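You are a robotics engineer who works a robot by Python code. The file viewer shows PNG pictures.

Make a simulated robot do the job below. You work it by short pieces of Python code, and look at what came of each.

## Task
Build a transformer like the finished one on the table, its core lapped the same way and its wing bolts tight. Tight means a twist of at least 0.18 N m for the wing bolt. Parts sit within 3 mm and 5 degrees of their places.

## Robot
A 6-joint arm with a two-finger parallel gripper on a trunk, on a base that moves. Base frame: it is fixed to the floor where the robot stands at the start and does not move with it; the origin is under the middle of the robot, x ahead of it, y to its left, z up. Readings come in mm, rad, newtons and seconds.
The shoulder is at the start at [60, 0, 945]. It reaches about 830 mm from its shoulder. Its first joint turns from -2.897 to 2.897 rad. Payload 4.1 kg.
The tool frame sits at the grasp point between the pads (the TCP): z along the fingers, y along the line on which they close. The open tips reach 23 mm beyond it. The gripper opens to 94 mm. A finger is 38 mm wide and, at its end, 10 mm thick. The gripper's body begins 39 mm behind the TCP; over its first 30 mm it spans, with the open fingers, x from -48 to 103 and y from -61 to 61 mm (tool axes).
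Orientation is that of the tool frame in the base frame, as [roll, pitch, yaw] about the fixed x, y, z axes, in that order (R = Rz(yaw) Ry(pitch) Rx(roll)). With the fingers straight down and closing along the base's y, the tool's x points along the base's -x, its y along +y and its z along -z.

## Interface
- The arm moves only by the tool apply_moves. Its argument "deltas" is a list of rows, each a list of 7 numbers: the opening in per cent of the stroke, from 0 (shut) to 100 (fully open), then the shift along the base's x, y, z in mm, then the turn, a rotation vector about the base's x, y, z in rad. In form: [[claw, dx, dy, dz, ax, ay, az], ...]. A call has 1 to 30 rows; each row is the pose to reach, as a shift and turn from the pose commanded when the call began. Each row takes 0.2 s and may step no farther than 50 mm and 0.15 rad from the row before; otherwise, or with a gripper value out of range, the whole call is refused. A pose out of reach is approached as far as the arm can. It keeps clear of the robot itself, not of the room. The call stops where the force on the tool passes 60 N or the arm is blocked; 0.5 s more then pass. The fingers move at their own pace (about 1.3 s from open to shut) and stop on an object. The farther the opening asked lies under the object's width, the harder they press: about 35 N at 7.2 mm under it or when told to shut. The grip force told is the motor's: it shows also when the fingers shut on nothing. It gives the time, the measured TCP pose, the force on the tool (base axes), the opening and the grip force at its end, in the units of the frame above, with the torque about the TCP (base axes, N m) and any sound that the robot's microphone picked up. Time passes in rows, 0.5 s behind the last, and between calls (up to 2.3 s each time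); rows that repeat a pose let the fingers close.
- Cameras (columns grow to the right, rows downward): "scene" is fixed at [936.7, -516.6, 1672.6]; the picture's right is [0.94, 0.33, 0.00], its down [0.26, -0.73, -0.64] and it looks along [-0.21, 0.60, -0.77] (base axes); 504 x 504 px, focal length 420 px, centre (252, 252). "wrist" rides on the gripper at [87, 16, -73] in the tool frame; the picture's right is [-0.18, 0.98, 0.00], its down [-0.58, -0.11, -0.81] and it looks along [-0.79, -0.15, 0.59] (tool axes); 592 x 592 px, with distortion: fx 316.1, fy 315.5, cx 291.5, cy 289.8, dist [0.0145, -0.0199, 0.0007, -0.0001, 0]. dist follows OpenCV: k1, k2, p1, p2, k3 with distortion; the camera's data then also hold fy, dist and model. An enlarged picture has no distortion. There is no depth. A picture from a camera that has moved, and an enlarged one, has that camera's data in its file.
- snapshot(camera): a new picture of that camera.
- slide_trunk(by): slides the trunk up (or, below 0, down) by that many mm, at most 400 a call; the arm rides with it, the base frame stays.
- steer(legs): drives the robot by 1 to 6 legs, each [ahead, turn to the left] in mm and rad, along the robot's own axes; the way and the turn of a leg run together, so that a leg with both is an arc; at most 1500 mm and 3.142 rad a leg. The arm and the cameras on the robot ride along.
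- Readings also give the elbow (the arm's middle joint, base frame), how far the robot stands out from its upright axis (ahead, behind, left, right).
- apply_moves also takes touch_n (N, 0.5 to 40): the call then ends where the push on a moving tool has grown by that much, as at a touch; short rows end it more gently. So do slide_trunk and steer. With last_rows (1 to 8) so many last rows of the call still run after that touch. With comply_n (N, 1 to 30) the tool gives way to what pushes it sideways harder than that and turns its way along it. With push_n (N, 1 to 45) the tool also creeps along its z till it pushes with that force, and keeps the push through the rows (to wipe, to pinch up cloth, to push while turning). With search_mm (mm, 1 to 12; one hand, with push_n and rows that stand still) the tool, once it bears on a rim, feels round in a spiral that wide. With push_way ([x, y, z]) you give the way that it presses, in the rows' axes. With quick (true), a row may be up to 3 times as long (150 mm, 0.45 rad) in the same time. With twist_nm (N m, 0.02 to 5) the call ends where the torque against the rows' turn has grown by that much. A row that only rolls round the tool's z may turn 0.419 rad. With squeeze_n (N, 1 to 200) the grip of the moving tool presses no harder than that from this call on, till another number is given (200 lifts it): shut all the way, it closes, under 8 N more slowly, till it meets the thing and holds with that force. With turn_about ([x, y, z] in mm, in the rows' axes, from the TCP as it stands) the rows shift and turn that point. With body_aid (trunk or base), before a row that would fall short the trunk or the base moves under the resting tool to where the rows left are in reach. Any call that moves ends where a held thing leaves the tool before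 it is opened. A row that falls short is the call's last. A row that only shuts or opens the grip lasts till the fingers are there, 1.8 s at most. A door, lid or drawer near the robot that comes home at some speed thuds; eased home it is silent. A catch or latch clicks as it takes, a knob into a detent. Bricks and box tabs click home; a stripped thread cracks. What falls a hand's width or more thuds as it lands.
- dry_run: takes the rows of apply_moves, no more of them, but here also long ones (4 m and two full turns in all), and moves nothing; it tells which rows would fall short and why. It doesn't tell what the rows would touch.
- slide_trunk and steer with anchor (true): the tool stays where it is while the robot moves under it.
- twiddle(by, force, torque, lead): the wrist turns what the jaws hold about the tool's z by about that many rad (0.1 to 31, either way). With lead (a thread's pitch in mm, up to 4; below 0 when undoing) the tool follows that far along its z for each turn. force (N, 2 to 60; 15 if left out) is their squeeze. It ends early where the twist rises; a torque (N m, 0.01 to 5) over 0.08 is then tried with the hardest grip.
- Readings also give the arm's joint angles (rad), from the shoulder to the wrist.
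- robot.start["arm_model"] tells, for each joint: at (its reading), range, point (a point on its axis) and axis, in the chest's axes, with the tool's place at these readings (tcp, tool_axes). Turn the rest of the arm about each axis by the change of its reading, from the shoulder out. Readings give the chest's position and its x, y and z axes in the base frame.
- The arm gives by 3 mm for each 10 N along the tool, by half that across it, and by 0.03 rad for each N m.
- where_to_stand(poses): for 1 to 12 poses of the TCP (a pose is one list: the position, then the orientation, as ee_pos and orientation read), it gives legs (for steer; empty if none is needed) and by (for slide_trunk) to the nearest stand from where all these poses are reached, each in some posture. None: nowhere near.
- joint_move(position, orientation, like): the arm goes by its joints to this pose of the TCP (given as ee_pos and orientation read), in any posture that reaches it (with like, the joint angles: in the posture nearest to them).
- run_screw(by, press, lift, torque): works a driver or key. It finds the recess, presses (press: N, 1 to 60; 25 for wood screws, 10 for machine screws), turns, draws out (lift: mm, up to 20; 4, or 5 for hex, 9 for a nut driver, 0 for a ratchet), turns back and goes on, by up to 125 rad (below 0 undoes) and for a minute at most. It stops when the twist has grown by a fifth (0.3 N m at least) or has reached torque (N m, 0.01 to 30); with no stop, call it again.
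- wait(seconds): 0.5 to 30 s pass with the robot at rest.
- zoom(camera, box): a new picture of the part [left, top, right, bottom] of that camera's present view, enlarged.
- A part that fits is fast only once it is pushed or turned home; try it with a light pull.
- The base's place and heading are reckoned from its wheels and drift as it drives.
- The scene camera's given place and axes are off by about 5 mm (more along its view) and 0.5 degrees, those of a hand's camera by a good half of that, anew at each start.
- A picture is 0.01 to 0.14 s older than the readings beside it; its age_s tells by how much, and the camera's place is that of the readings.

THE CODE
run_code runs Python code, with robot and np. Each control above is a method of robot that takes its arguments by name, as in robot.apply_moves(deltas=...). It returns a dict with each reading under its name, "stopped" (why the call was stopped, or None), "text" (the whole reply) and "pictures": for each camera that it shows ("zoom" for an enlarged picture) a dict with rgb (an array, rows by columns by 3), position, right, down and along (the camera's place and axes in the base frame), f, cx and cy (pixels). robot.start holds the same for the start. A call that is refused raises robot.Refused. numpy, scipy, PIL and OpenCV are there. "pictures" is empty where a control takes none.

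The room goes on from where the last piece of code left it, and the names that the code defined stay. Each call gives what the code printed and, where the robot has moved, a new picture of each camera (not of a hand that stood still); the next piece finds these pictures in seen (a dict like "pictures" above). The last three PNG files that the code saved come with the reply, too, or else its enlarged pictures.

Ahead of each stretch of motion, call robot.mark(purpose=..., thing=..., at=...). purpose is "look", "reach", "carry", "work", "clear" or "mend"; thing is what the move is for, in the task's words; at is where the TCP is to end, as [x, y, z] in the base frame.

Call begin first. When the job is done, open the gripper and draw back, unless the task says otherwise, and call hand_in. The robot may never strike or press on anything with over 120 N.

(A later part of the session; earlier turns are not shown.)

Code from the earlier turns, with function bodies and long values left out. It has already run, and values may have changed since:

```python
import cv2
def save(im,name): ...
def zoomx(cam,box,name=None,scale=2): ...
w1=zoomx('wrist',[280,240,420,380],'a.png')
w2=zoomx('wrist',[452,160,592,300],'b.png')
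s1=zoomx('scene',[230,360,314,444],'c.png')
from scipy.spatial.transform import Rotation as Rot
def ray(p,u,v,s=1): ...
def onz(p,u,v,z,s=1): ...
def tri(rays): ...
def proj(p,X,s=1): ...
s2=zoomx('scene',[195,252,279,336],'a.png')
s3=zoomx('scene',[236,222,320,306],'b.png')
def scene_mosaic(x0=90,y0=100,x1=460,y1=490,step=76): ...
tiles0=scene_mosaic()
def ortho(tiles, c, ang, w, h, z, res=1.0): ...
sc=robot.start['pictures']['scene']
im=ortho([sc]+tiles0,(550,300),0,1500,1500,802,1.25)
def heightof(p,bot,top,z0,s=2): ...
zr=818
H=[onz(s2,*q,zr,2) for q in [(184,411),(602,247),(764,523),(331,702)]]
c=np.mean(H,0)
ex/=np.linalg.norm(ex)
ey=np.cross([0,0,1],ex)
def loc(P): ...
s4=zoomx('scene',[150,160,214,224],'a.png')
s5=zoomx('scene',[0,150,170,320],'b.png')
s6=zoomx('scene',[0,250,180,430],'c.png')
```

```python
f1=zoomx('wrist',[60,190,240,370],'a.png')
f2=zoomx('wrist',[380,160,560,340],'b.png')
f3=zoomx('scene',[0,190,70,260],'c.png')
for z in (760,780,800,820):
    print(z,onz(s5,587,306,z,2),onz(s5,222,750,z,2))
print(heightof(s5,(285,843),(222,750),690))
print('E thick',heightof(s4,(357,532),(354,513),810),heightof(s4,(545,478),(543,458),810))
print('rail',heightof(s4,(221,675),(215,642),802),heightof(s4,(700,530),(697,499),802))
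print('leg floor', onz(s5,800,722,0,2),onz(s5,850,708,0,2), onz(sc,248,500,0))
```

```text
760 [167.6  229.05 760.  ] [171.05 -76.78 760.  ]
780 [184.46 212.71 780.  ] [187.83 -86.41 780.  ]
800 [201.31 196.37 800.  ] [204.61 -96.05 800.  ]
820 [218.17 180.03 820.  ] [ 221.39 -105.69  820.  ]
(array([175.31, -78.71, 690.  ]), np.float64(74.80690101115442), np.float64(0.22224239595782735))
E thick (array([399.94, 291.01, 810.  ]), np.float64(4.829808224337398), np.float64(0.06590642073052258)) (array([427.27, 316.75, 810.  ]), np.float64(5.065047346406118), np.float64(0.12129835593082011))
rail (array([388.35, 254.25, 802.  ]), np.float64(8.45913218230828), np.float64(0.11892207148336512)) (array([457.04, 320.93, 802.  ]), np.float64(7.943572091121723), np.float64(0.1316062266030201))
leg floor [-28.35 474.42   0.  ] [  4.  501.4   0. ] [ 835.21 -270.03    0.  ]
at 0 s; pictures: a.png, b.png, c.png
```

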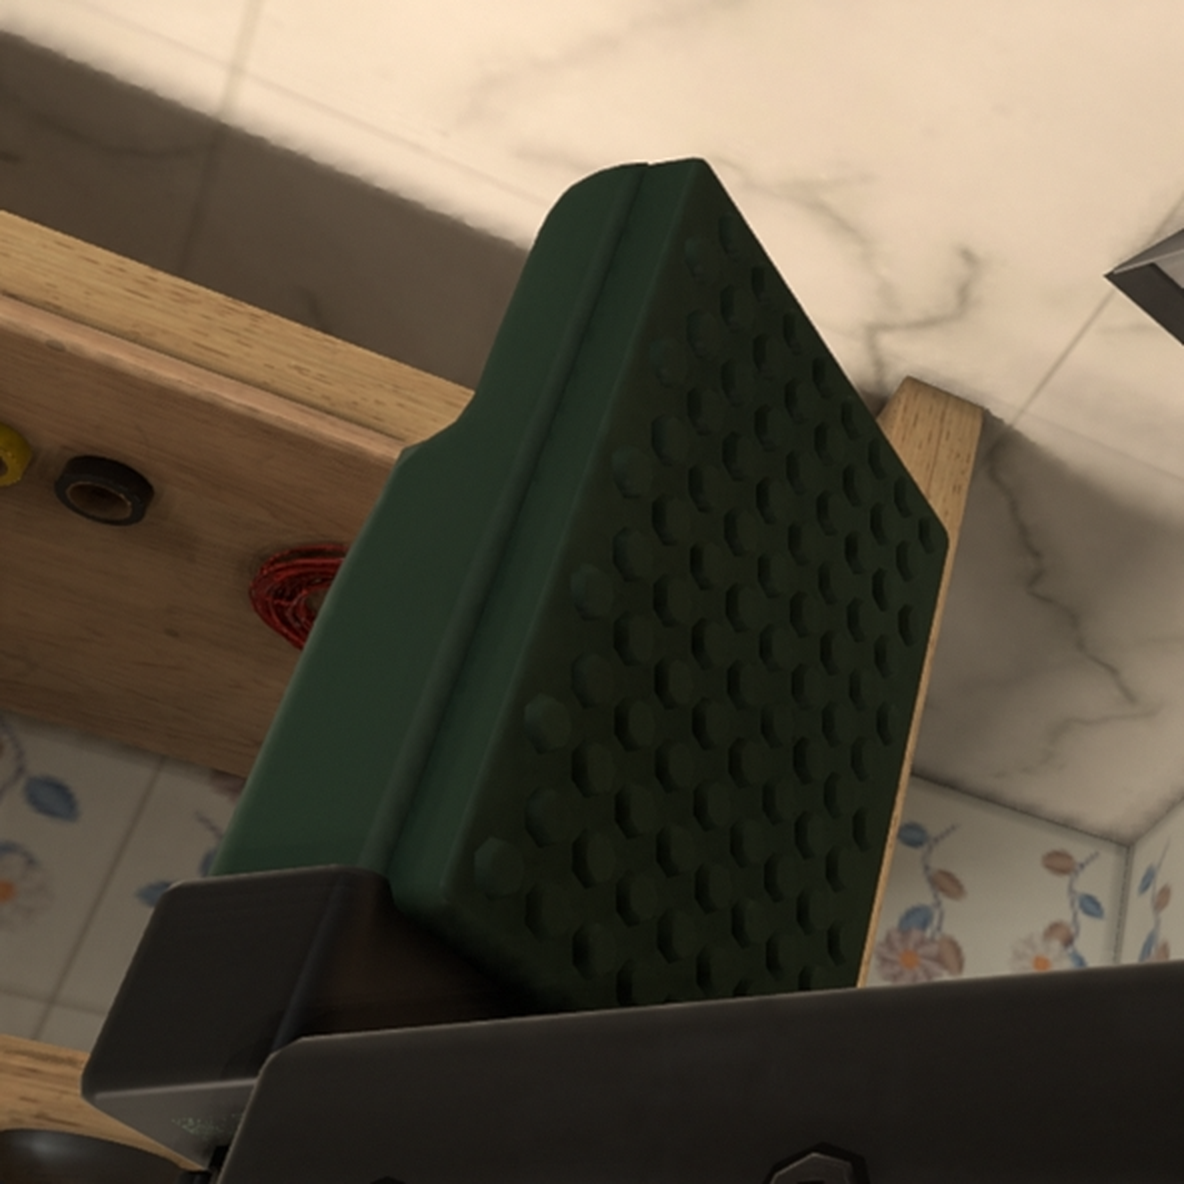

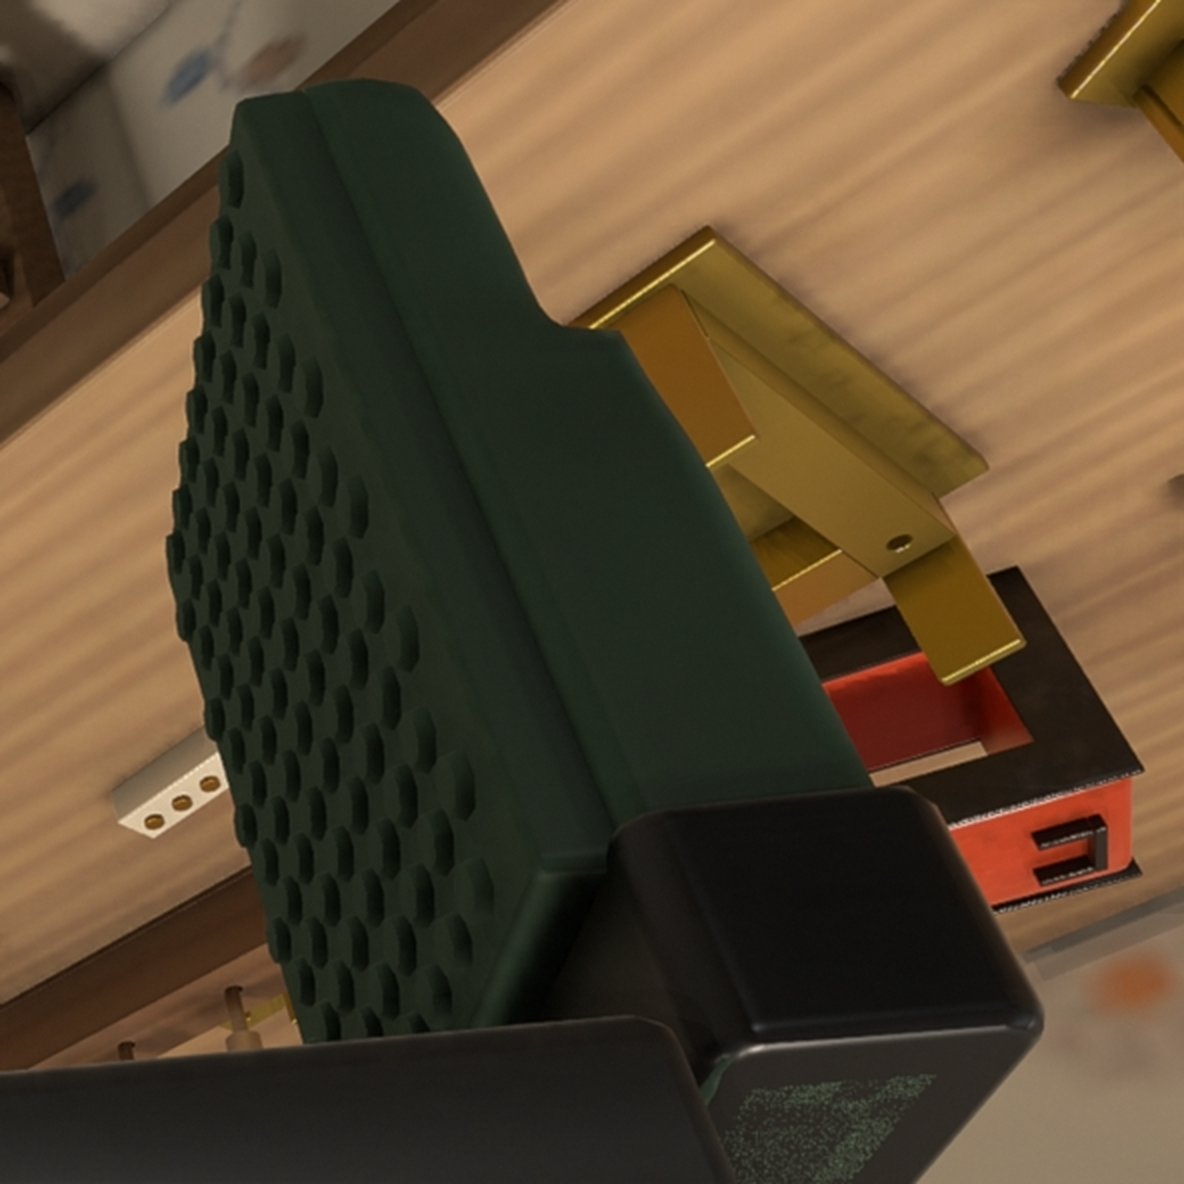

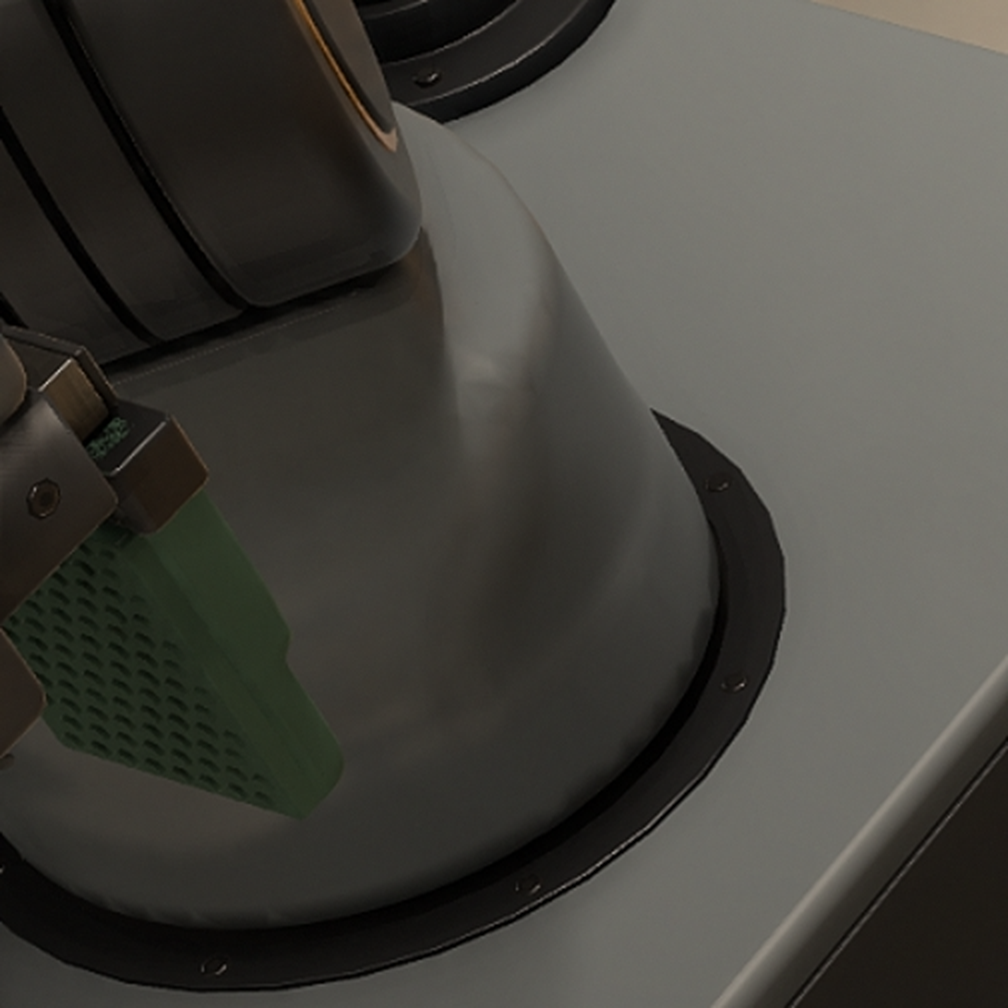

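```python
def intool(p,u,v,s,axis,val,pos,R):
    o,d=ray(p,u,v,s); o=R.T@(o-pos); d=R.T@d
    return o+d*(val-o[axis])/d[axis]
pos0=np.array(robot.start['ee_pos']);R0=Rot.from_euler('xyz',robot.start['orientation']).as_matrix()
for q in [(700,157),(948,540),(440,910)]: print('L',intool(f1,*q,2,1,-47,pos0,R0))
for q in [(238,102),(170,560),(540,875)]: print('R',intool(f2,*q,2,1,47,pos0,R0))
for q in [(425,95),(545,310),(620,335),(870,785)]: print('Rside',intool(f2,*q,2,0,19,pos0,R0))
for q in [(620,830),(920,790),(1040,1030),(735,1050)]: print('Rhold',intool(f2,*q,2,0,19,pos0,R0))
m1=zoomx('scene',[185,228,225,268],'a.png')
m2=zoomx('scene',[162,195,238,271],'b.png')
```

```text
L [ 15.78 -47.    22.65]
L [-20.73 -47.    22.76]
L [ 15.45 -47.   -28.11]
R [14.69 47.   24.09]
R [-20.89  47.    24.21]
R [ 14.48  47.   -26.91]
Rside [19.   53.65 16.5 ]
Rside [19.   54.26  0.02]
Rside [19.   56.68 -2.22]
Rside [ 19.    57.18 -27.39]
Rhold [ 19.    48.35 -28.23]
Rhold [ 19.    58.69 -27.84]
Rhold [ 19.    58.38 -38.  ]
Rhold [ 19.    48.99 -37.74]
at 0 s; pictures: a.png, b.png
```

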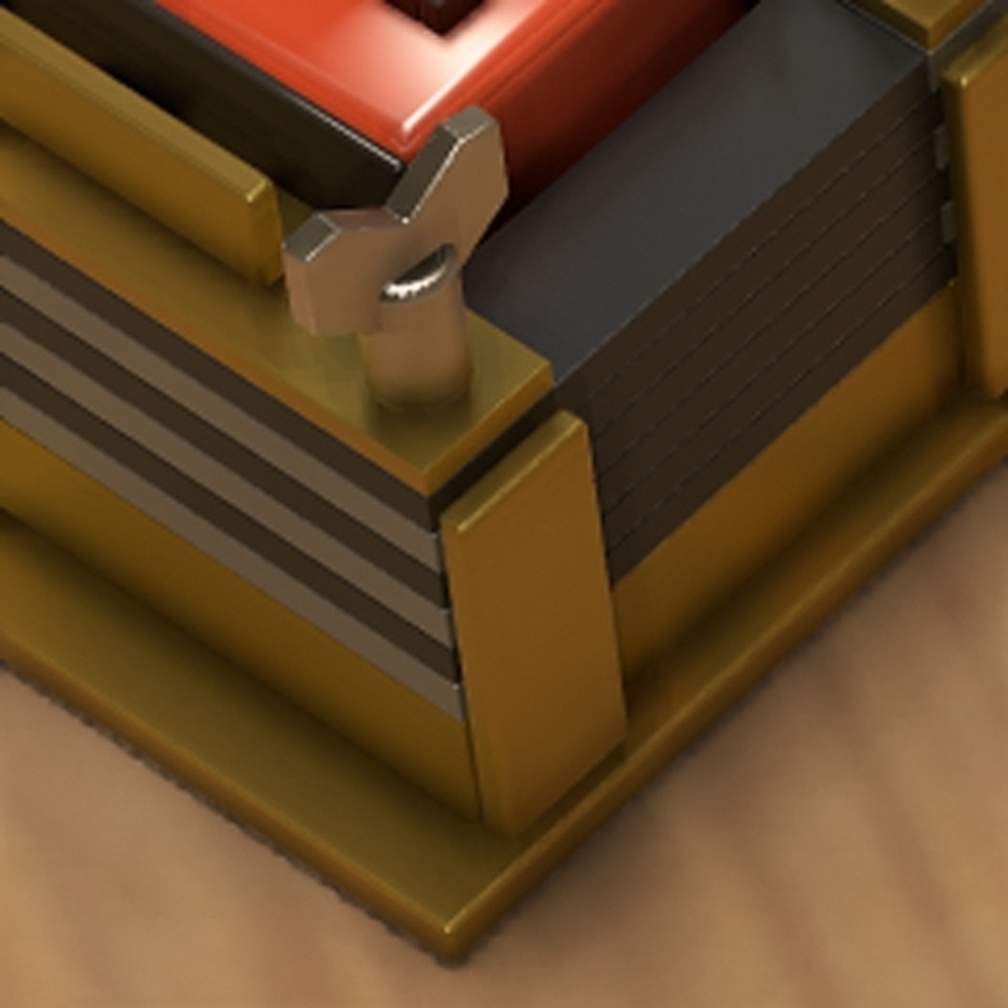

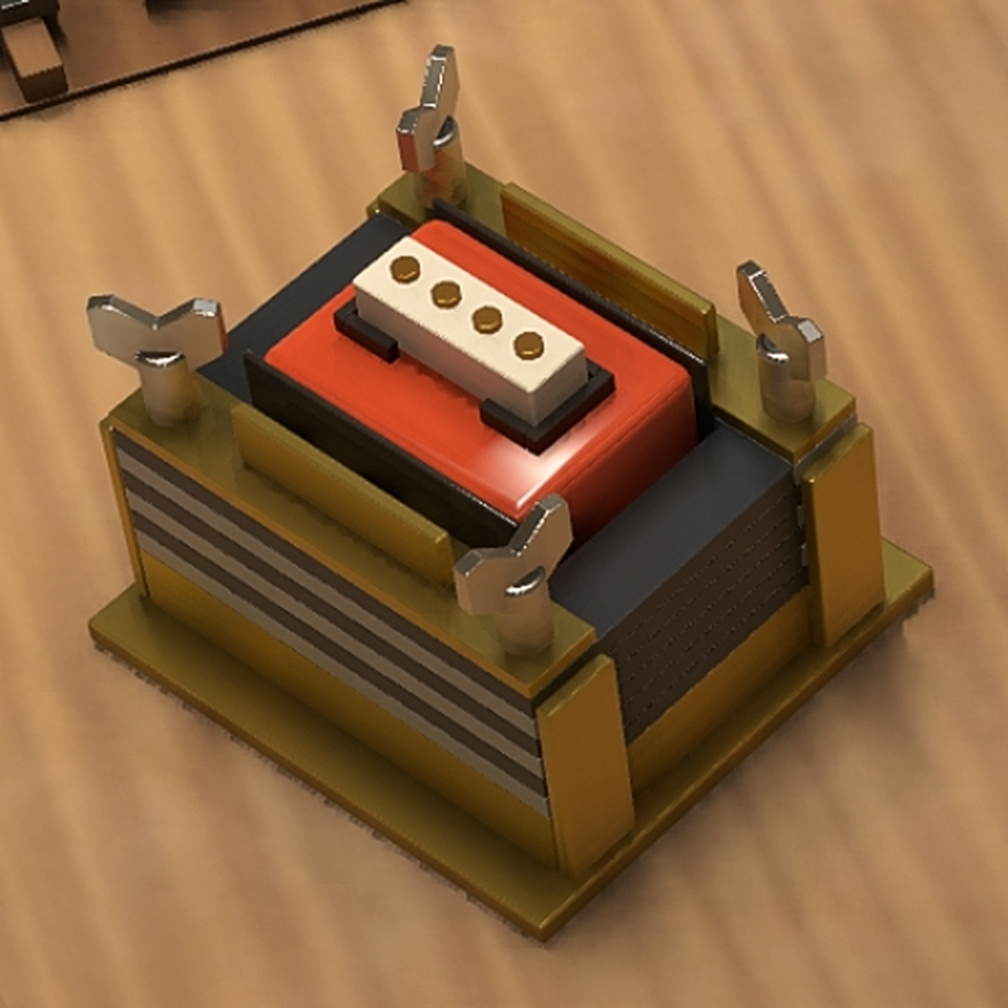

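```python
print('plate',heightof(m1,(452,965),(448,932),800))
B=onz(m1,482,822,806,2)
for q in [(466,722),(461,683),(456,646),(450,609),(444,572),(437,533),(429,497),(424,476)]:
    print(q,heightof(m1,(482,822),q,806)[1:] )
print('post',heightof(m1,(510,838),(458,525),806))
# model frame
Pm=[onz(m2,*q,806,2) for q in [(90,623),(541,924),(933,572)]]
exm=Pm[1]-Pm[0];print(np.linalg.norm(exm),np.linalg.norm(Pm[2]-Pm[1]));exm/=np.linalg.norm(exm);eym=np.cross([0,0,1],exm);cm=(Pm[0]+Pm[2])/2
print(cm,np.degrees(np.arctan2(exm[1],exm[0])))
def locm(P): return np.array([(P-cm)@exm,(P-cm)@eym,P[2]])
def onplane(p,u,v,P0,n,s=2):
    o,d=ray(p,u,v,s); return o+d*((P0-o)@n)/(d@n)
for nm,q,z in [('clamp',(108,415),860),('clamp',(528,683),860),('clamp',(594,628),860),('clamp',(795,450),860),('clamp',(856,396),860),('legtop',(718,418),856),('bolt',(169,408),860),('bolt',(526,634),860),('bolt',(788,403),860)]:
    print(nm,locm(onz(m2,*q,z,2)))
for nm,q,y in [('flange',(243,350),-28),('flange',(515,518),-28),('flange',(436,202),28),('flange',(706,360),28),('term',(353,280),-8),('term',(531,392),-8),('term',(584,346),8),('termbot',(533,424),-8),('fin',(233,408),-40),('fin',(440,540),-40),('finb',(452,588),-40),('wing',(160,322),-38.5),('wing',(90,300),-38.5),('hub',(160,356),-38.5)]:
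    print(nm,locm(onplane(m2,*q,cm+y*eym,eym)))
print('coil')
for a,b in [((409,815),(414,600)),((666,803),(688,597))]:
    print(heightof(s3,a,b,800))
C=[onz(s3,*q,876,2) for q in [(414,600),(688,597),(649,322),(389,335)]]
print(np.array(C),[np.linalg.norm(C[i]-C[(i+1)%4]) for i in range(4)])
```

```text
plate (array([592.3 ,  75.34, 800.  ]), np.float64(5.569854115899261), np.float64(0.0436869498620902))
(466, 722) (np.float64(16.63943911250385), np.float64(0.09493269775364446))
(461, 683) (np.float64(22.99671094863345), np.float64(0.06876673557023087))
(456, 646) (np.float64(28.981235838072962), np.float64(0.05704752230094637))
(450, 609) (np.float64(34.937148797822374), np.float64(0.0954814794179958))
(444, 572) (np.float64(40.84271633306855), np.float64(0.13359042642746802))
(437, 533) (np.float64(47.028208626054266), np.float64(0.2069371739774658))
(429, 497) (np.float64(52.72203312754311), np.float64(0.35007879597141783))
(424, 476) (np.float64(56.02894690589858), np.float64(0.44946134268443294))
post (array([593.66,  88.62, 806.  ]), np.float64(50.91140101611961), np.float64(0.4314401580618663))
125.91713104216336 118.5488723399305
[552.43 152.56 806.  ] -19.09957406726413
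clamp [-59.82 -46.31 860.  ]
clamp [ 53.34 -45.76 860.  ]
clamp [ 53.82 -27.62 860.  ]
clamp [ 53.47  31.64 860.  ]
clamp [ 53.37  50.27 860.  ]
legtop [ 33.1   31.27 856.  ]
bolt [-51.67 -37.4  860.  ]
bolt [ 44.6 -36.9 860. ]
bolt [ 44.    40.38 860.  ]
flange [-36.94 -28.   878.56]
flange [ 35.95 -28.   879.62]
flange [-38.44  28.   874.93]
flange [ 34.64  28.   876.45]
term [-24.49  -8.   890.07]
term [ 22.8   -8.   889.38]
term [ 21.86   8.   888.46]
termbot [ 22.15  -8.   879.92]
fin [-27.92 -40.   877.94]
fin [ 27.39 -40.   877.86]
finb [ 28.71 -40.   864.91]
wing [-47.41 -38.5  888.22]
wing [-68.36 -38.5  880.96]
hub [-49.63 -38.5  877.19]
coil
(array([781.01,  62.55, 800.  ]), np.float64(74.61313508873877), np.float64(0.7422401441513087))
(array([830.79,  83.27, 800.  ]), np.float64(71.52916291303882), np.float64(0.40871567926920327))
[[779.85  61.15 876.  ]
 [830.58  79.78 876.  ]
 [803.69 145.35 876.  ]
 [754.23 124.25 876.  ]] [np.float64(54.041987563804526), np.float64(70.86852406751942), np.float64(53.77979402337489), np.float64(68.10192869203246)]
at 0 s; pictures: none, as the robot has not moved
```

```python
import time
print({k:v for k,v in robot.start.items() if k not in('pictures','arm_model','text')})
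TA=np.radians(43.2);U=np.array([np.cos(TA),np.sin(TA),0]);V=np.array([-np.sin(TA),np.cos(TA),0]);Z=np.array([0,0,1.])
def uv(P): return np.array([P@U,P@V,P[2]])
for z in (760,770,784): print('ring',z,onz(s5,322,490,z,2),onz(s5,90,645,z,2),onz(s5,230,610,z,2),'mast',onz(s5,185,225,z,2))
for q in [(560,910),(650,860),(890,430),(60,725),(300,820)]: print('bumper',onz(s6,*q,25,2))
for z in (200,250,300): print('deck',z,onz(s6,400,100,z,2),onz(s6,800,222,z,2),onz(s6,200,715,z,2),onz(s6,720,540,z,2),'col',onz(s6,385,208,z,2),onz(s6,145,528,z,2))
l1=zoomx('scene',[200,340,440,504],'a.png',1.5)
l2=zoomx('scene',[80,120,200,300],'b.png',1.5)
```

```text
{'stopped': None, 'time_s': 0.0, 'ee_pos': [357.4, -252.9, 1118.4], 'orientation': [-3.141, -0.001, 3.141], 'contact_force': [-0.8, 0.0, -0.3], 'torque': [-0.01, 0.01, 0.03], 'width': 94.0, 'grasp_force': 0.0, 'joint angles': [0.705, 0.059, 0.0, 1.496, 0.0, 1.587, -0.705], 'elbow': [104.2, -35.5, 1255.4], 'trunk travel left (down, up)': [-375.0, 215.0], 'robot x, y, heading': [-1.4, -0.5, -0.003], 'stands out': [410.0, 255.0, 295.0, 314.0], 'chest position': [0.6, 0.4, 944.0], 'chest axes': [[1.0, 0.0, 0.0], [0.0, 1.0, 0.0], [0.0, 0.0, 1.0]]}
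ring 760 [116.2   72.33 760.  ] [ 73.83 -46.42 760.  ] [122.19  -6.89 760.  ] mast [-73.27 211.49 760.  ]
ring 770 [125.19  65.87 770.  ] [ 83.28 -51.57 770.  ] [131.11 -12.47 770.  ] mast [-62.21 203.51 770.  ]
ring 784 [137.78  56.84 784.  ] [ 96.52 -58.78 784.  ] [143.61 -20.29 784.  ] mast [-46.71 192.34 784.  ]
bumper [ 197.75 -185.81   25.  ]
bumper [ 238.19 -135.03   25.  ]
bumper [238.42 225.6   25.  ]
bumper [-217.29 -191.42   25.  ]
bumper [ -10.09 -192.4    25.  ]
deck 200 [-187.54  282.14  200.  ] [165.86 283.54 200.  ] [ -13.37 -190.19  200.  ] [242.43  31.84 200.  ] col [-137.46  190.46  200.  ] [-134.61  -91.22  200.  ]
deck 250 [-149.36  255.02  250.  ] [192.04 256.37 250.  ] [  18.89 -201.27  250.  ] [266.    13.22 250.  ] col [-100.98  166.45  250.  ] [ -98.24 -105.66  250.  ]
deck 300 [-111.19  227.9   300.  ] [218.21 229.21 300.  ] [  51.15 -212.36  300.  ] [289.58  -5.4  300.  ] col [-64.51 142.44 300.  ] [ -61.86 -120.11  300.  ]
at 0 s; pictures: a.png, b.png
```

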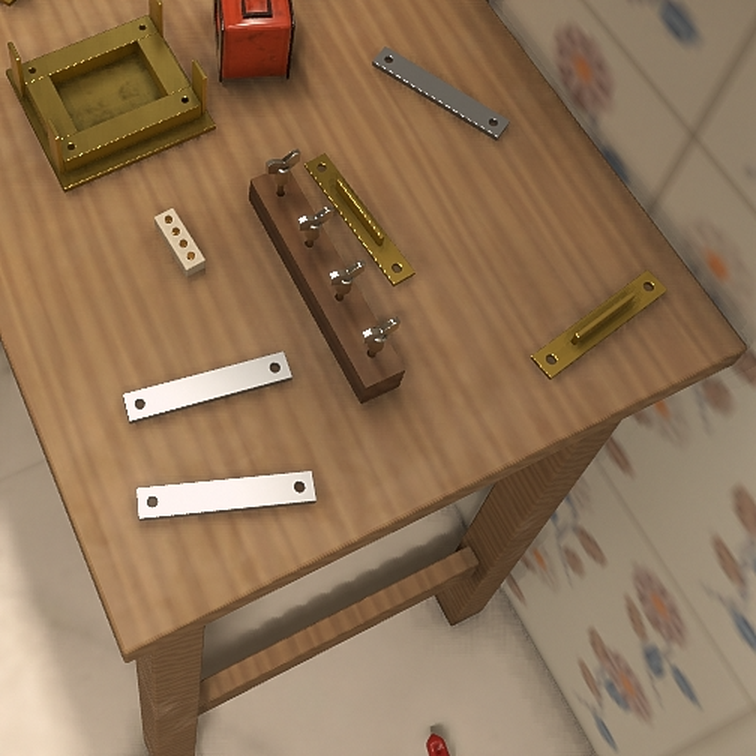

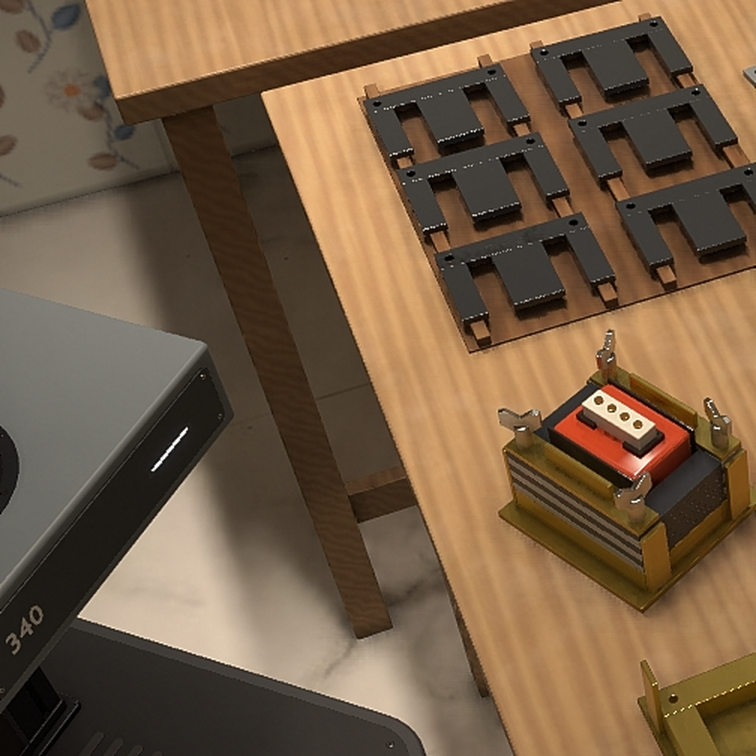

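```python
print('wrist edge',[uv(onz(w1,*q,800,2)) for q in [(43,538),(715,0)]], uv(onz(w2,0,112,800,2)),uv(onz(w2,160,0,800,2)))
print('scene edge',uv(onz(l1,128,658,800,1.5)),uv(onz(l2,262,94,800,1.5)),uv(onz(l2,518,756,800,1.5)),uv(onz(l1,746,355,800,1.5)))
print('I holes wrist',[uv(onz(w1,*q,806,2)) for q in [(358,496),(534,651),(574,405),(793,553)]])
print('I holes scene',[uv(onz(s1,*q,806,2)) for q in [(220,759),(780,702),(172,386),(687,247)]])
print('base hole',uv(onz(w2,544,699,821,2)),uv(onz(s2,602,247,821,2)))
def sim(legs,p=(0,0,0)):
    x,y,h=p;out=[]
    for a,t in legs:
        for i in range(50):
            h+=t/100;x+=a/50*np.cos(h);y+=a/50*np.sin(h);h+=t/100
            out.append((x,y,h))
    return np.array(out)
def plan(u,v):
    T=u*U+v*V; d=np.hypot(T[0],T[1]); c=np.arctan2(T[1],T[0]); a=2*c-TA; t=TA-a
    return [[0,a],[d*(t/2)/np.sin(t/2),t]]
legs=plan(162,-235);print(legs)
tr=sim(legs);print(tr[-1])
for cx,cy in [(190,212),(190,-88),(255,225),(-255,225),(-255,-225),(410,-314)]:
    P=np.c_[tr[:,0]+cx*np.cos(tr[:,2])-cy*np.sin(tr[:,2]),tr[:,1]+cx*np.sin(tr[:,2])+cy*np.cos(tr[:,2])]
    print((cx,cy),'max u',(P@U[:2]).max(),'v',(P@V[:2]).min(),(P@V[:2]).max())
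```

```text
wrist edge [array([ 368.51, -840.41,  800.  ]), array([ 365.56, -597.81,  800.  ])] [ 365.05 -433.72  800.  ] [ 367.31 -407.03  800.  ]
scene edge [ 383.69 -841.47  800.  ] [379.34 281.86 800.  ] [ 381.59 -419.98  800.  ] [ 844.75 -839.37  800.  ]
I holes wrist [array([ 416.94, -770.04,  806.  ]), array([ 505.38, -798.63,  806.  ]), array([ 433.88, -709.61,  806.  ]), array([ 525.92, -722.68,  806.  ])]
I holes scene [array([ 432.27, -766.12,  806.  ]), array([ 521.96, -795.56,  806.  ]), array([ 449.82, -704.74,  806.  ]), array([ 543.49, -718.61,  806.  ])]
base hole [ 554.53 -439.86  821.  ] [ 570.45 -428.6   821.  ]
[[0, np.float64(-1.180509561961938)], [np.float64(335.32151565606546), np.float64(1.9344917988234882)]]
[278.98 -60.41   0.75]
(190, 212) max u 355.89646757399333 v -255.55039395291627 17.774687057070576
(190, -88) max u 352.01010453916194 v -384.76580915224054 -146.2675618947082
(255, 225) max u 422.18320507534736 v -321.8332334540849 -10.014657819155847
(-255, 225) max u 300.99369085173527 v -10.014657819155296 340.07345901316296
(-255, -225) max u -92.98989546083823 v -460.01465781915533 318.3594373319915
(410, -314) max u 572.0101045391617 v -698.537209648237 -271.4819870134646
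at 0 s; pictures: none, as the robot has not moved
```

```python
wr=robot.start['pictures']['wrist']
print('bench leg foot',onz(f1,905,377,0,2),onz(f1,985,408,0,2), 'corner',onz(wr,231,318,0))
for z in (0,150,200): print(z,onz(wr,0,200,z),onz(wr,110,237,z))
g=zoomx('wrist',[0,150,300,450],'a.png',1.5)
```

```text
bench leg foot [1391.87 -963.66    0.  ] [1438.84 -913.5     0.  ] corner [ 2125.17 -1035.05     0.  ]
0 [  928.6 -1730.5     0. ] [ 1237.   -1378.37     0.  ]
150 [  845.8  -1542.63   150.  ] [ 1115.41 -1234.79   150.  ]
200 [  818.2  -1480.01   200.  ] [ 1074.88 -1186.92   200.  ]
at 0 s; pictures: a.png
```

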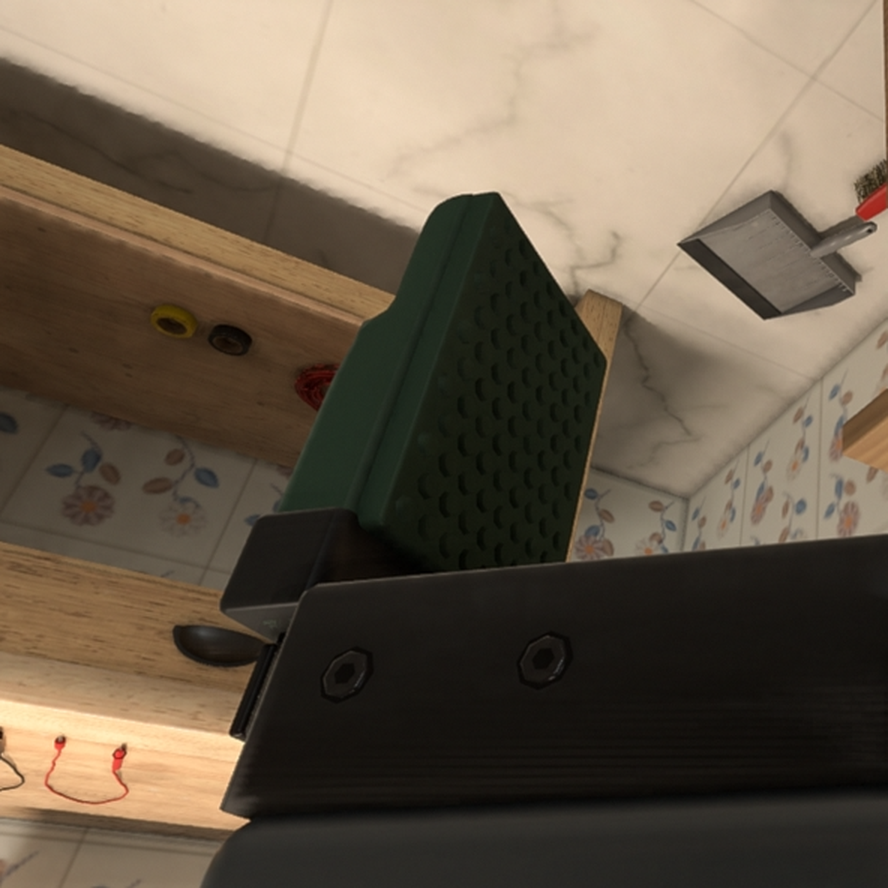

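```python
legs=[[float(a),float(b)] for a,b in plan(155,-240)]
T=155*U-240*V+357*U-253*V+1118*Z
robot.mark(purpose='reach',thing='transformer parts on the table',at=[float(x) for x in T])
r=robot.steer(legs=legs)
print(r['text'])
```

```text
time_s: 8.3
ee_pos: [708.0, -14.0, 1119.1]
orientation: [-3.141, 0.0, -2.388]
contact_force: [0.2, -0.4, 0.3]
torque: [0.02, 0.05, 0.0]
width: 94.0
grasp_force: 0.1
joint angles: [0.703, 0.059, 0.0, 1.496, 0.0, 1.587, -0.705]
elbow: [368.5, -29.1, 1254.4]
trunk travel left (down, up): [-375.0, 215.0]
robot x, y, heading: [273.1, -72.9, 0.754]
stands out: [410.0, 263.0, 295.0, 314.0]
chest position: [273.9, -73.8, 945.8]
chest axes: [[0.7284, 0.6851, 0.0002], [-0.6851, 0.7284, 0.0], [-0.0002, -0.0001, 1.0]]
cut short: leg 2
at 8 s; pictures: scene, wrist
```

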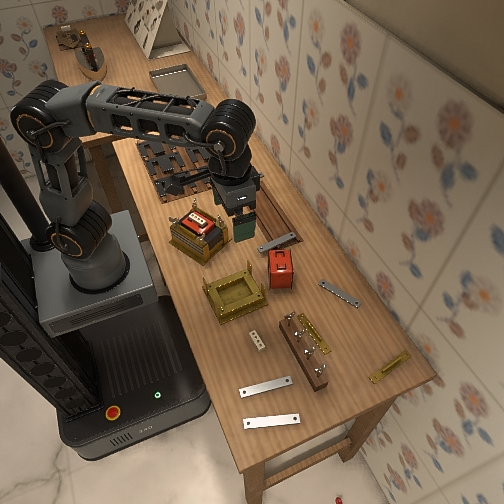

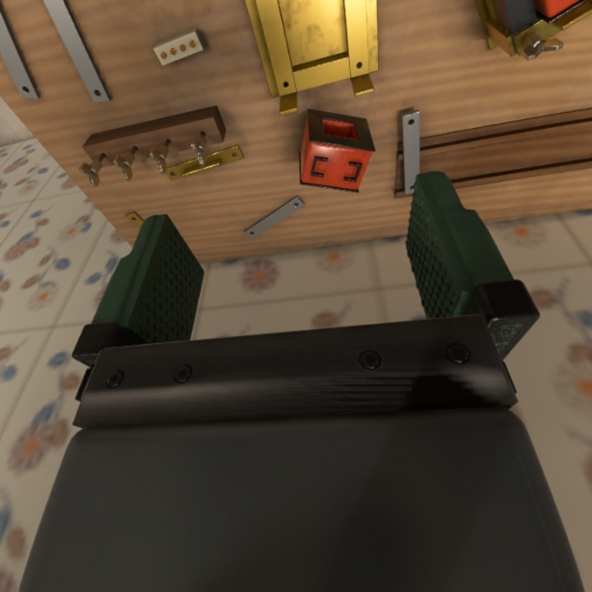

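```python
from scipy.optimize import least_squares
from scipy import ndimage as ndi
RT=np.c_[U,V,Z]   # table-aligned frame -> base frame ; all my work is in (u,v,z)
def Rz(a): return Rot.from_rotvec([0,0,a]).as_matrix()
def rv(v): return Rot.from_rotvec(v).as_matrix()
last=r
def tcp(rr=None):
    rr=rr or last
    return RT.T@np.array(rr['ee_pos']),RT.T@Rot.from_euler('xyz',rr['orientation']).as_matrix()
CAL={'wrist':np.zeros(6),'scene':np.zeros(6)}
def rawpose(p):
    R=RT.T@np.c_[p['right'],p['down'],p['along']]
    a,_,b=np.linalg.svd(R)
    return RT.T@np.array(p['position']),a@b
def fix(p,cam,extra=None):
    t,R=rawpose(p); c=CAL[cam]
    t=t+R@c[:3]; R=R@rv(c[3:])
    if extra is not None: t=t+extra[:3]; R=rv(extra[3:])@R
    q=dict(p); q.update(position=t,right=R[:,0],down=R[:,1],along=R[:,2],raw=p,cam=cam); return q
cur={}
def refresh():
    for c in('wrist','scene'): cur[c]=robot.snapshot(camera=c)['pictures'][c]
def look(cam,P,size=None,extra=None):
    p=fix(cur[cam],cam,extra); N=p['rgb'].shape[0]
    q=proj(p,P)
    if size is None: size=max(N/6,np.ptp(q,axis=0).max()+10)
    size=int(min(size,N)); c=(q.max(0)+q.min(0))/2
    l=int(np.clip(c[0]-size/2,0,N-size));t=int(np.clip(c[1]-size/2,0,N-size))
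    return fix(robot.zoom(camera=cam,box=[l,t,l+size,t+size])['pictures']['zoom'],cam,extra)
def rect(p,P,ex,ey,w,h,res):
    W=int(round(w/res));H=int(round(h/res))
    a,b=np.meshgrid((np.arange(W)-(W-1)/2)*res,((H-1)/2-np.arange(H))*res)
    X=P+a[...,None]*ex+b[...,None]*ey
    q=proj(p,X.reshape(-1,3)).reshape(H,W,2).astype(np.float32)
    return cv2.remap(p['rgb'],q[...,0]-.5,q[...,1]-.5,cv2.INTER_CUBIC)
EX=np.array([1.,0,0]);EY=np.array([0,1.,0])
def find_hole(cam,P,rad,search=3,ex=EX,ey=EY,extra=None,p=None):
    P=np.array(P,float); S=search+rad+3;res=0.1
    if p is None:
        p0=fix(cur[cam],cam,extra);q=proj(p0,P)[0];N=p0['rgb'].shape[0]
        if (P-p0['position'])@p0['along']<10 or q.min()<6 or q.max()>N-6: return None
        p=look(cam,[P+S*(i*ex+j*ey) for i in(-1,1) for j in(-1,1)],extra=extra)
    im=rect(p,P,ex,ey,2*S,2*S,res); g=ndi.gaussian_filter(np.log(im.astype(float)+12).mean(2),2)
    gy,gx=np.gradient(g);n=g.shape[0];m=(n-1)/2
    k=int(rad/res+6);yy,xx=np.mgrid[-k:k+1,-k:k+1];rr=np.hypot(xx,yy)+1e-6;w=np.exp(-((rr-rad/res)/2)**2/2)
    mag=np.hypot(gx,gy);s=1/(mag+0.01)
    sc_=cv2.filter2D(gx*s,-1,w*xx/rr)+cv2.filter2D(gy*s,-1,w*yy/rr)
    Y,X=np.mgrid[:n,:n];sc_[np.hypot(X-m,Y-m)>search/res]=-1e9
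    cy,cx=np.unravel_index(sc_.argmax(),sc_.shape);score=sc_.max()/w.sum();c=np.array([cx,cy,rad/res],float)
    th=np.linspace(0,2*np.pi,72,endpoint=False)
    for it in range(2):
        rs=c[2]+np.arange(-6,6.1,.25)
        pr=ndi.map_coordinates(g,[c[1]+np.outer(np.sin(th),rs),c[0]+np.outer(np.cos(th),rs)],order=1)
        d=np.gradient(pr,axis=1);rb=rs[d.argmax(1)]
        px=c[0]+rb*np.cos(th);py=c[1]+rb*np.sin(th)
        f=least_squares(lambda c:np.hypot(px-c[0],py-c[1])-c[2],c,loss='cauchy',f_scale=1);c=f.x
    X=P+(c[0]-m)*res*ex+(m-c[1])*res*ey
    d=X-p['position'];xy=np.array([d@p['right'],d@p['down']])/(d@p['along'])
    im=im.copy();cv2.circle(im,(int(c[0]*16),int(c[1]*16)),int(c[2]*16),(0,255,0),1,cv2.LINE_AA,4)
    return dict(X=X,r=c[2]*res,score=score,rms=np.median(abs(f.fun))*res,xy=xy,im=im,dist=np.linalg.norm(d))
def sheet(ims,name,n=8,s=120):
    ims=[cv2.resize(i,(s,s),interpolation=cv2.INTER_AREA) for i in ims]
    while len(ims)%n: ims.append(np.zeros((s,s,3),np.uint8))
    save(np.vstack([np.hstack(ims[i:i+n]) for i in range(0,len(ims),n)]),name)
refresh()
T0=[fix(t,'scene') for t in tiles0]
im=ortho(T0,(610,-280),np.pi/2,1160,480,808,0.8)
save(im,'a.png')
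print(tcp())
```

```text
(array([ 506.53, -494.86, 1119.1 ]), array([[-1.,  0., -0.],
       [ 0.,  1., -0.],
       [-0., -0., -1.]]))
at 8 s; pictures: a.png
```

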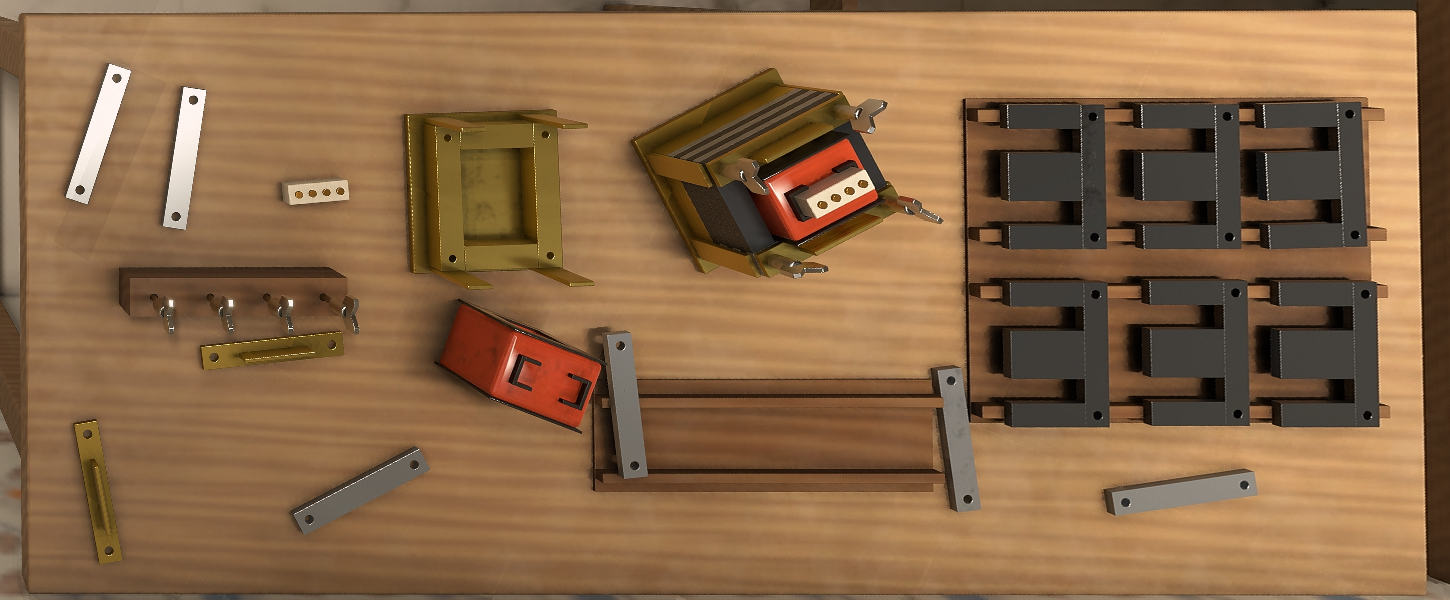

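```python
pix=dict(Ia0=(116,78,806),Ia1=(80,190,806),Ib0=(193,99,806),Ib1=(176,216,806),Ic0=(309,519,806),Ic1=(415,464,806),
 Id0=(620,345,816),Id1=(634,465,816),Ie0=(952,380,816),Ie1=(968,499,816),If0=(1125,502,806),If1=(1245,485,806),
 Ea0=(1092,116,816),Ea1=(1094,237,816),Eb0=(1227,116,816),Eb1=(1229,237,816),Ec0=(1349,114,816),Ec1=(1355,234,816),
 Ed0=(1096,294,816),Ed1=(1097,415,816),Ee0=(1235,293,816),Ee1=(1238,414,816),Ef0=(1364,294,816),Ef1=(1367,415,816),
 B0=(448,137,821),B1=(452,258,821),B2=(545,134,821),B3=(549,255,821),Ca0=(214,357,804),Ca1=(331,344,804),Cb0=(87,434,804),Cb1=(109,551,804))
so=T0[0]['position']
LM={};RAD={}
for k,(a,b,z) in pix.items():
    P=np.array([610+(b-300)*.8,-280+(a-725)*.8,808]);LM[k]=so+(P-so)*(z-so[2])/(808-so[2]);RAD[k]=3.0 if k[0]=='B' else 3.5
VIEWS=[]
obs={};ims=[]
for k in LM:
    t=max(T0,key=lambda t:min(proj(t,LM[k])[0].min(),(504-proj(t,LM[k])[0]).min()))
    h=find_hole('scene',LM[k],RAD[k],2,p=t);ims.append(h['im']);obs[k]=h;LM[k]=h['X']
    print(k,h['X'],round(h['r'],2),round(h['score'],2),round(h['rms'],2))
VIEWS.append(dict(cam='scene',pose=rawpose(tiles0[0]),obs=obs))
sheet(ims,'a.png',11,100)
obs={};ims=[]
for k in ['Ia1','Ib1','Ic0','Ic1','Id0','B1','B3','Ca0','Ca1']:
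    h=find_hole('wrist',LM[k]+[-10,-3,0],RAD[k],14)
    if h: ims.append(h['im']);obs[k]=h;print(k,h['X']-LM[k],round(h['r'],2),round(h['score'],2),round(h['rms'],2))
sheet(ims,'b.png',9,120)
```

```text
Ia0 [ 432.36 -766.28  806.  ] 3.63 0.81 0.03
Ia1 [ 522.03 -795.85  806.  ] 3.64 0.81 0.04
Ib0 [ 449.92 -704.96  806.  ] 3.64 0.82 0.03
Ib1 [ 543.45 -718.87  806.  ] 3.64 0.83 0.04
Ic0 [ 786.22 -612.08  806.  ] 3.53 0.86 0.03
Ic1 [ 742.32 -527.86  806.  ] 3.51 0.87 0.03
Id0 [ 643.3  -370.17  816.  ] 3.52 0.87 0.04
Id1 [ 738.41 -358.8   816.  ] 3.43 0.9 0.04
Ie0 [ 671.05 -108.03  816.  ] 3.39 0.88 0.09
Ie1 [764.94 -94.77 816.  ] 3.34 0.9 0.06
If0 [772.66  42.53 806.  ] 3.41 0.89 0.06
If1 [758.67 137.82 806.  ] 3.36 0.85 0.09
Ea0 [461.74   4.28 816.  ] 3.3 0.85 0.08
Ea1 [557.32   5.82 816.  ] 3.31 0.9 0.07
Eb0 [461.5  110.86 816.  ] 3.28 0.89 0.06
Eb1 [557.11 112.48 816.  ] 3.27 0.91 0.06
Ec0 [459.71 207.93 816.  ] 3.2 0.89 0.08
Ec1 [555.39 212.12 816.  ] 3.26 0.87 0.1
Ed0 [602.68   6.54 816.  ] 3.34 0.86 0.05
Ed1 [698.58   8.08 816.  ] 3.31 0.9 0.05
Ee0 [601.34 117.47 816.  ] 3.28 0.9 0.1
Ee1 [697.41 119.22 816.  ] 3.22 0.87 0.09
Ef0 [602.45 220.25 816.  ] 3.2 0.9 0.08
Ef1 [698.44 221.99 816.  ] 3.2 0.82 0.15
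B0 [ 477.76 -510.    821.  ] 2.83 0.77 0.05
B1 [ 572.83 -506.15  821.  ] 2.79 0.85 0.04
B2 [ 475.24 -433.09  821.  ] 2.82 0.8 0.04
B3 [ 570.38 -429.17  821.  ] 2.87 0.88 0.04
Ca0 [ 656.89 -687.67  804.  ] 3.68 0.65 0.03
Ca1 [ 646.79 -593.26  804.  ] 3.62 0.61 0.06
Cb0 [ 718.69 -789.22  804.  ] 3.66 0.67 0.05
Cb1 [ 812.47 -772.01  804.  ] 3.6 0.78 0.04
Ia1 [-9.74 -1.15  0.  ] 3.51 0.88 0.04
Ib1 [-11.43  -1.33   0.  ] 3.53 0.88 0.03
Ic0 [-16.36   1.2    0.  ] 3.43 0.86 0.04
Ic1 [-17.37  -0.49   0.  ] 3.5 0.86 0.02
Id0 [-18.68  -4.59   0.  ] 3.54 0.89 0.04
B1 [-15.4   -4.23   0.  ] 2.88 0.9 0.02
B3 [-16.92  -4.91   0.  ] 3.0 0.9 0.04
Ca0 [-13.05   0.33   0.  ] 3.54 0.76 0.03
Ca1 [-14.91  -0.83   0.  ] 3.61 0.67 0.02
at 8 s; pictures: a.png, b.png
```

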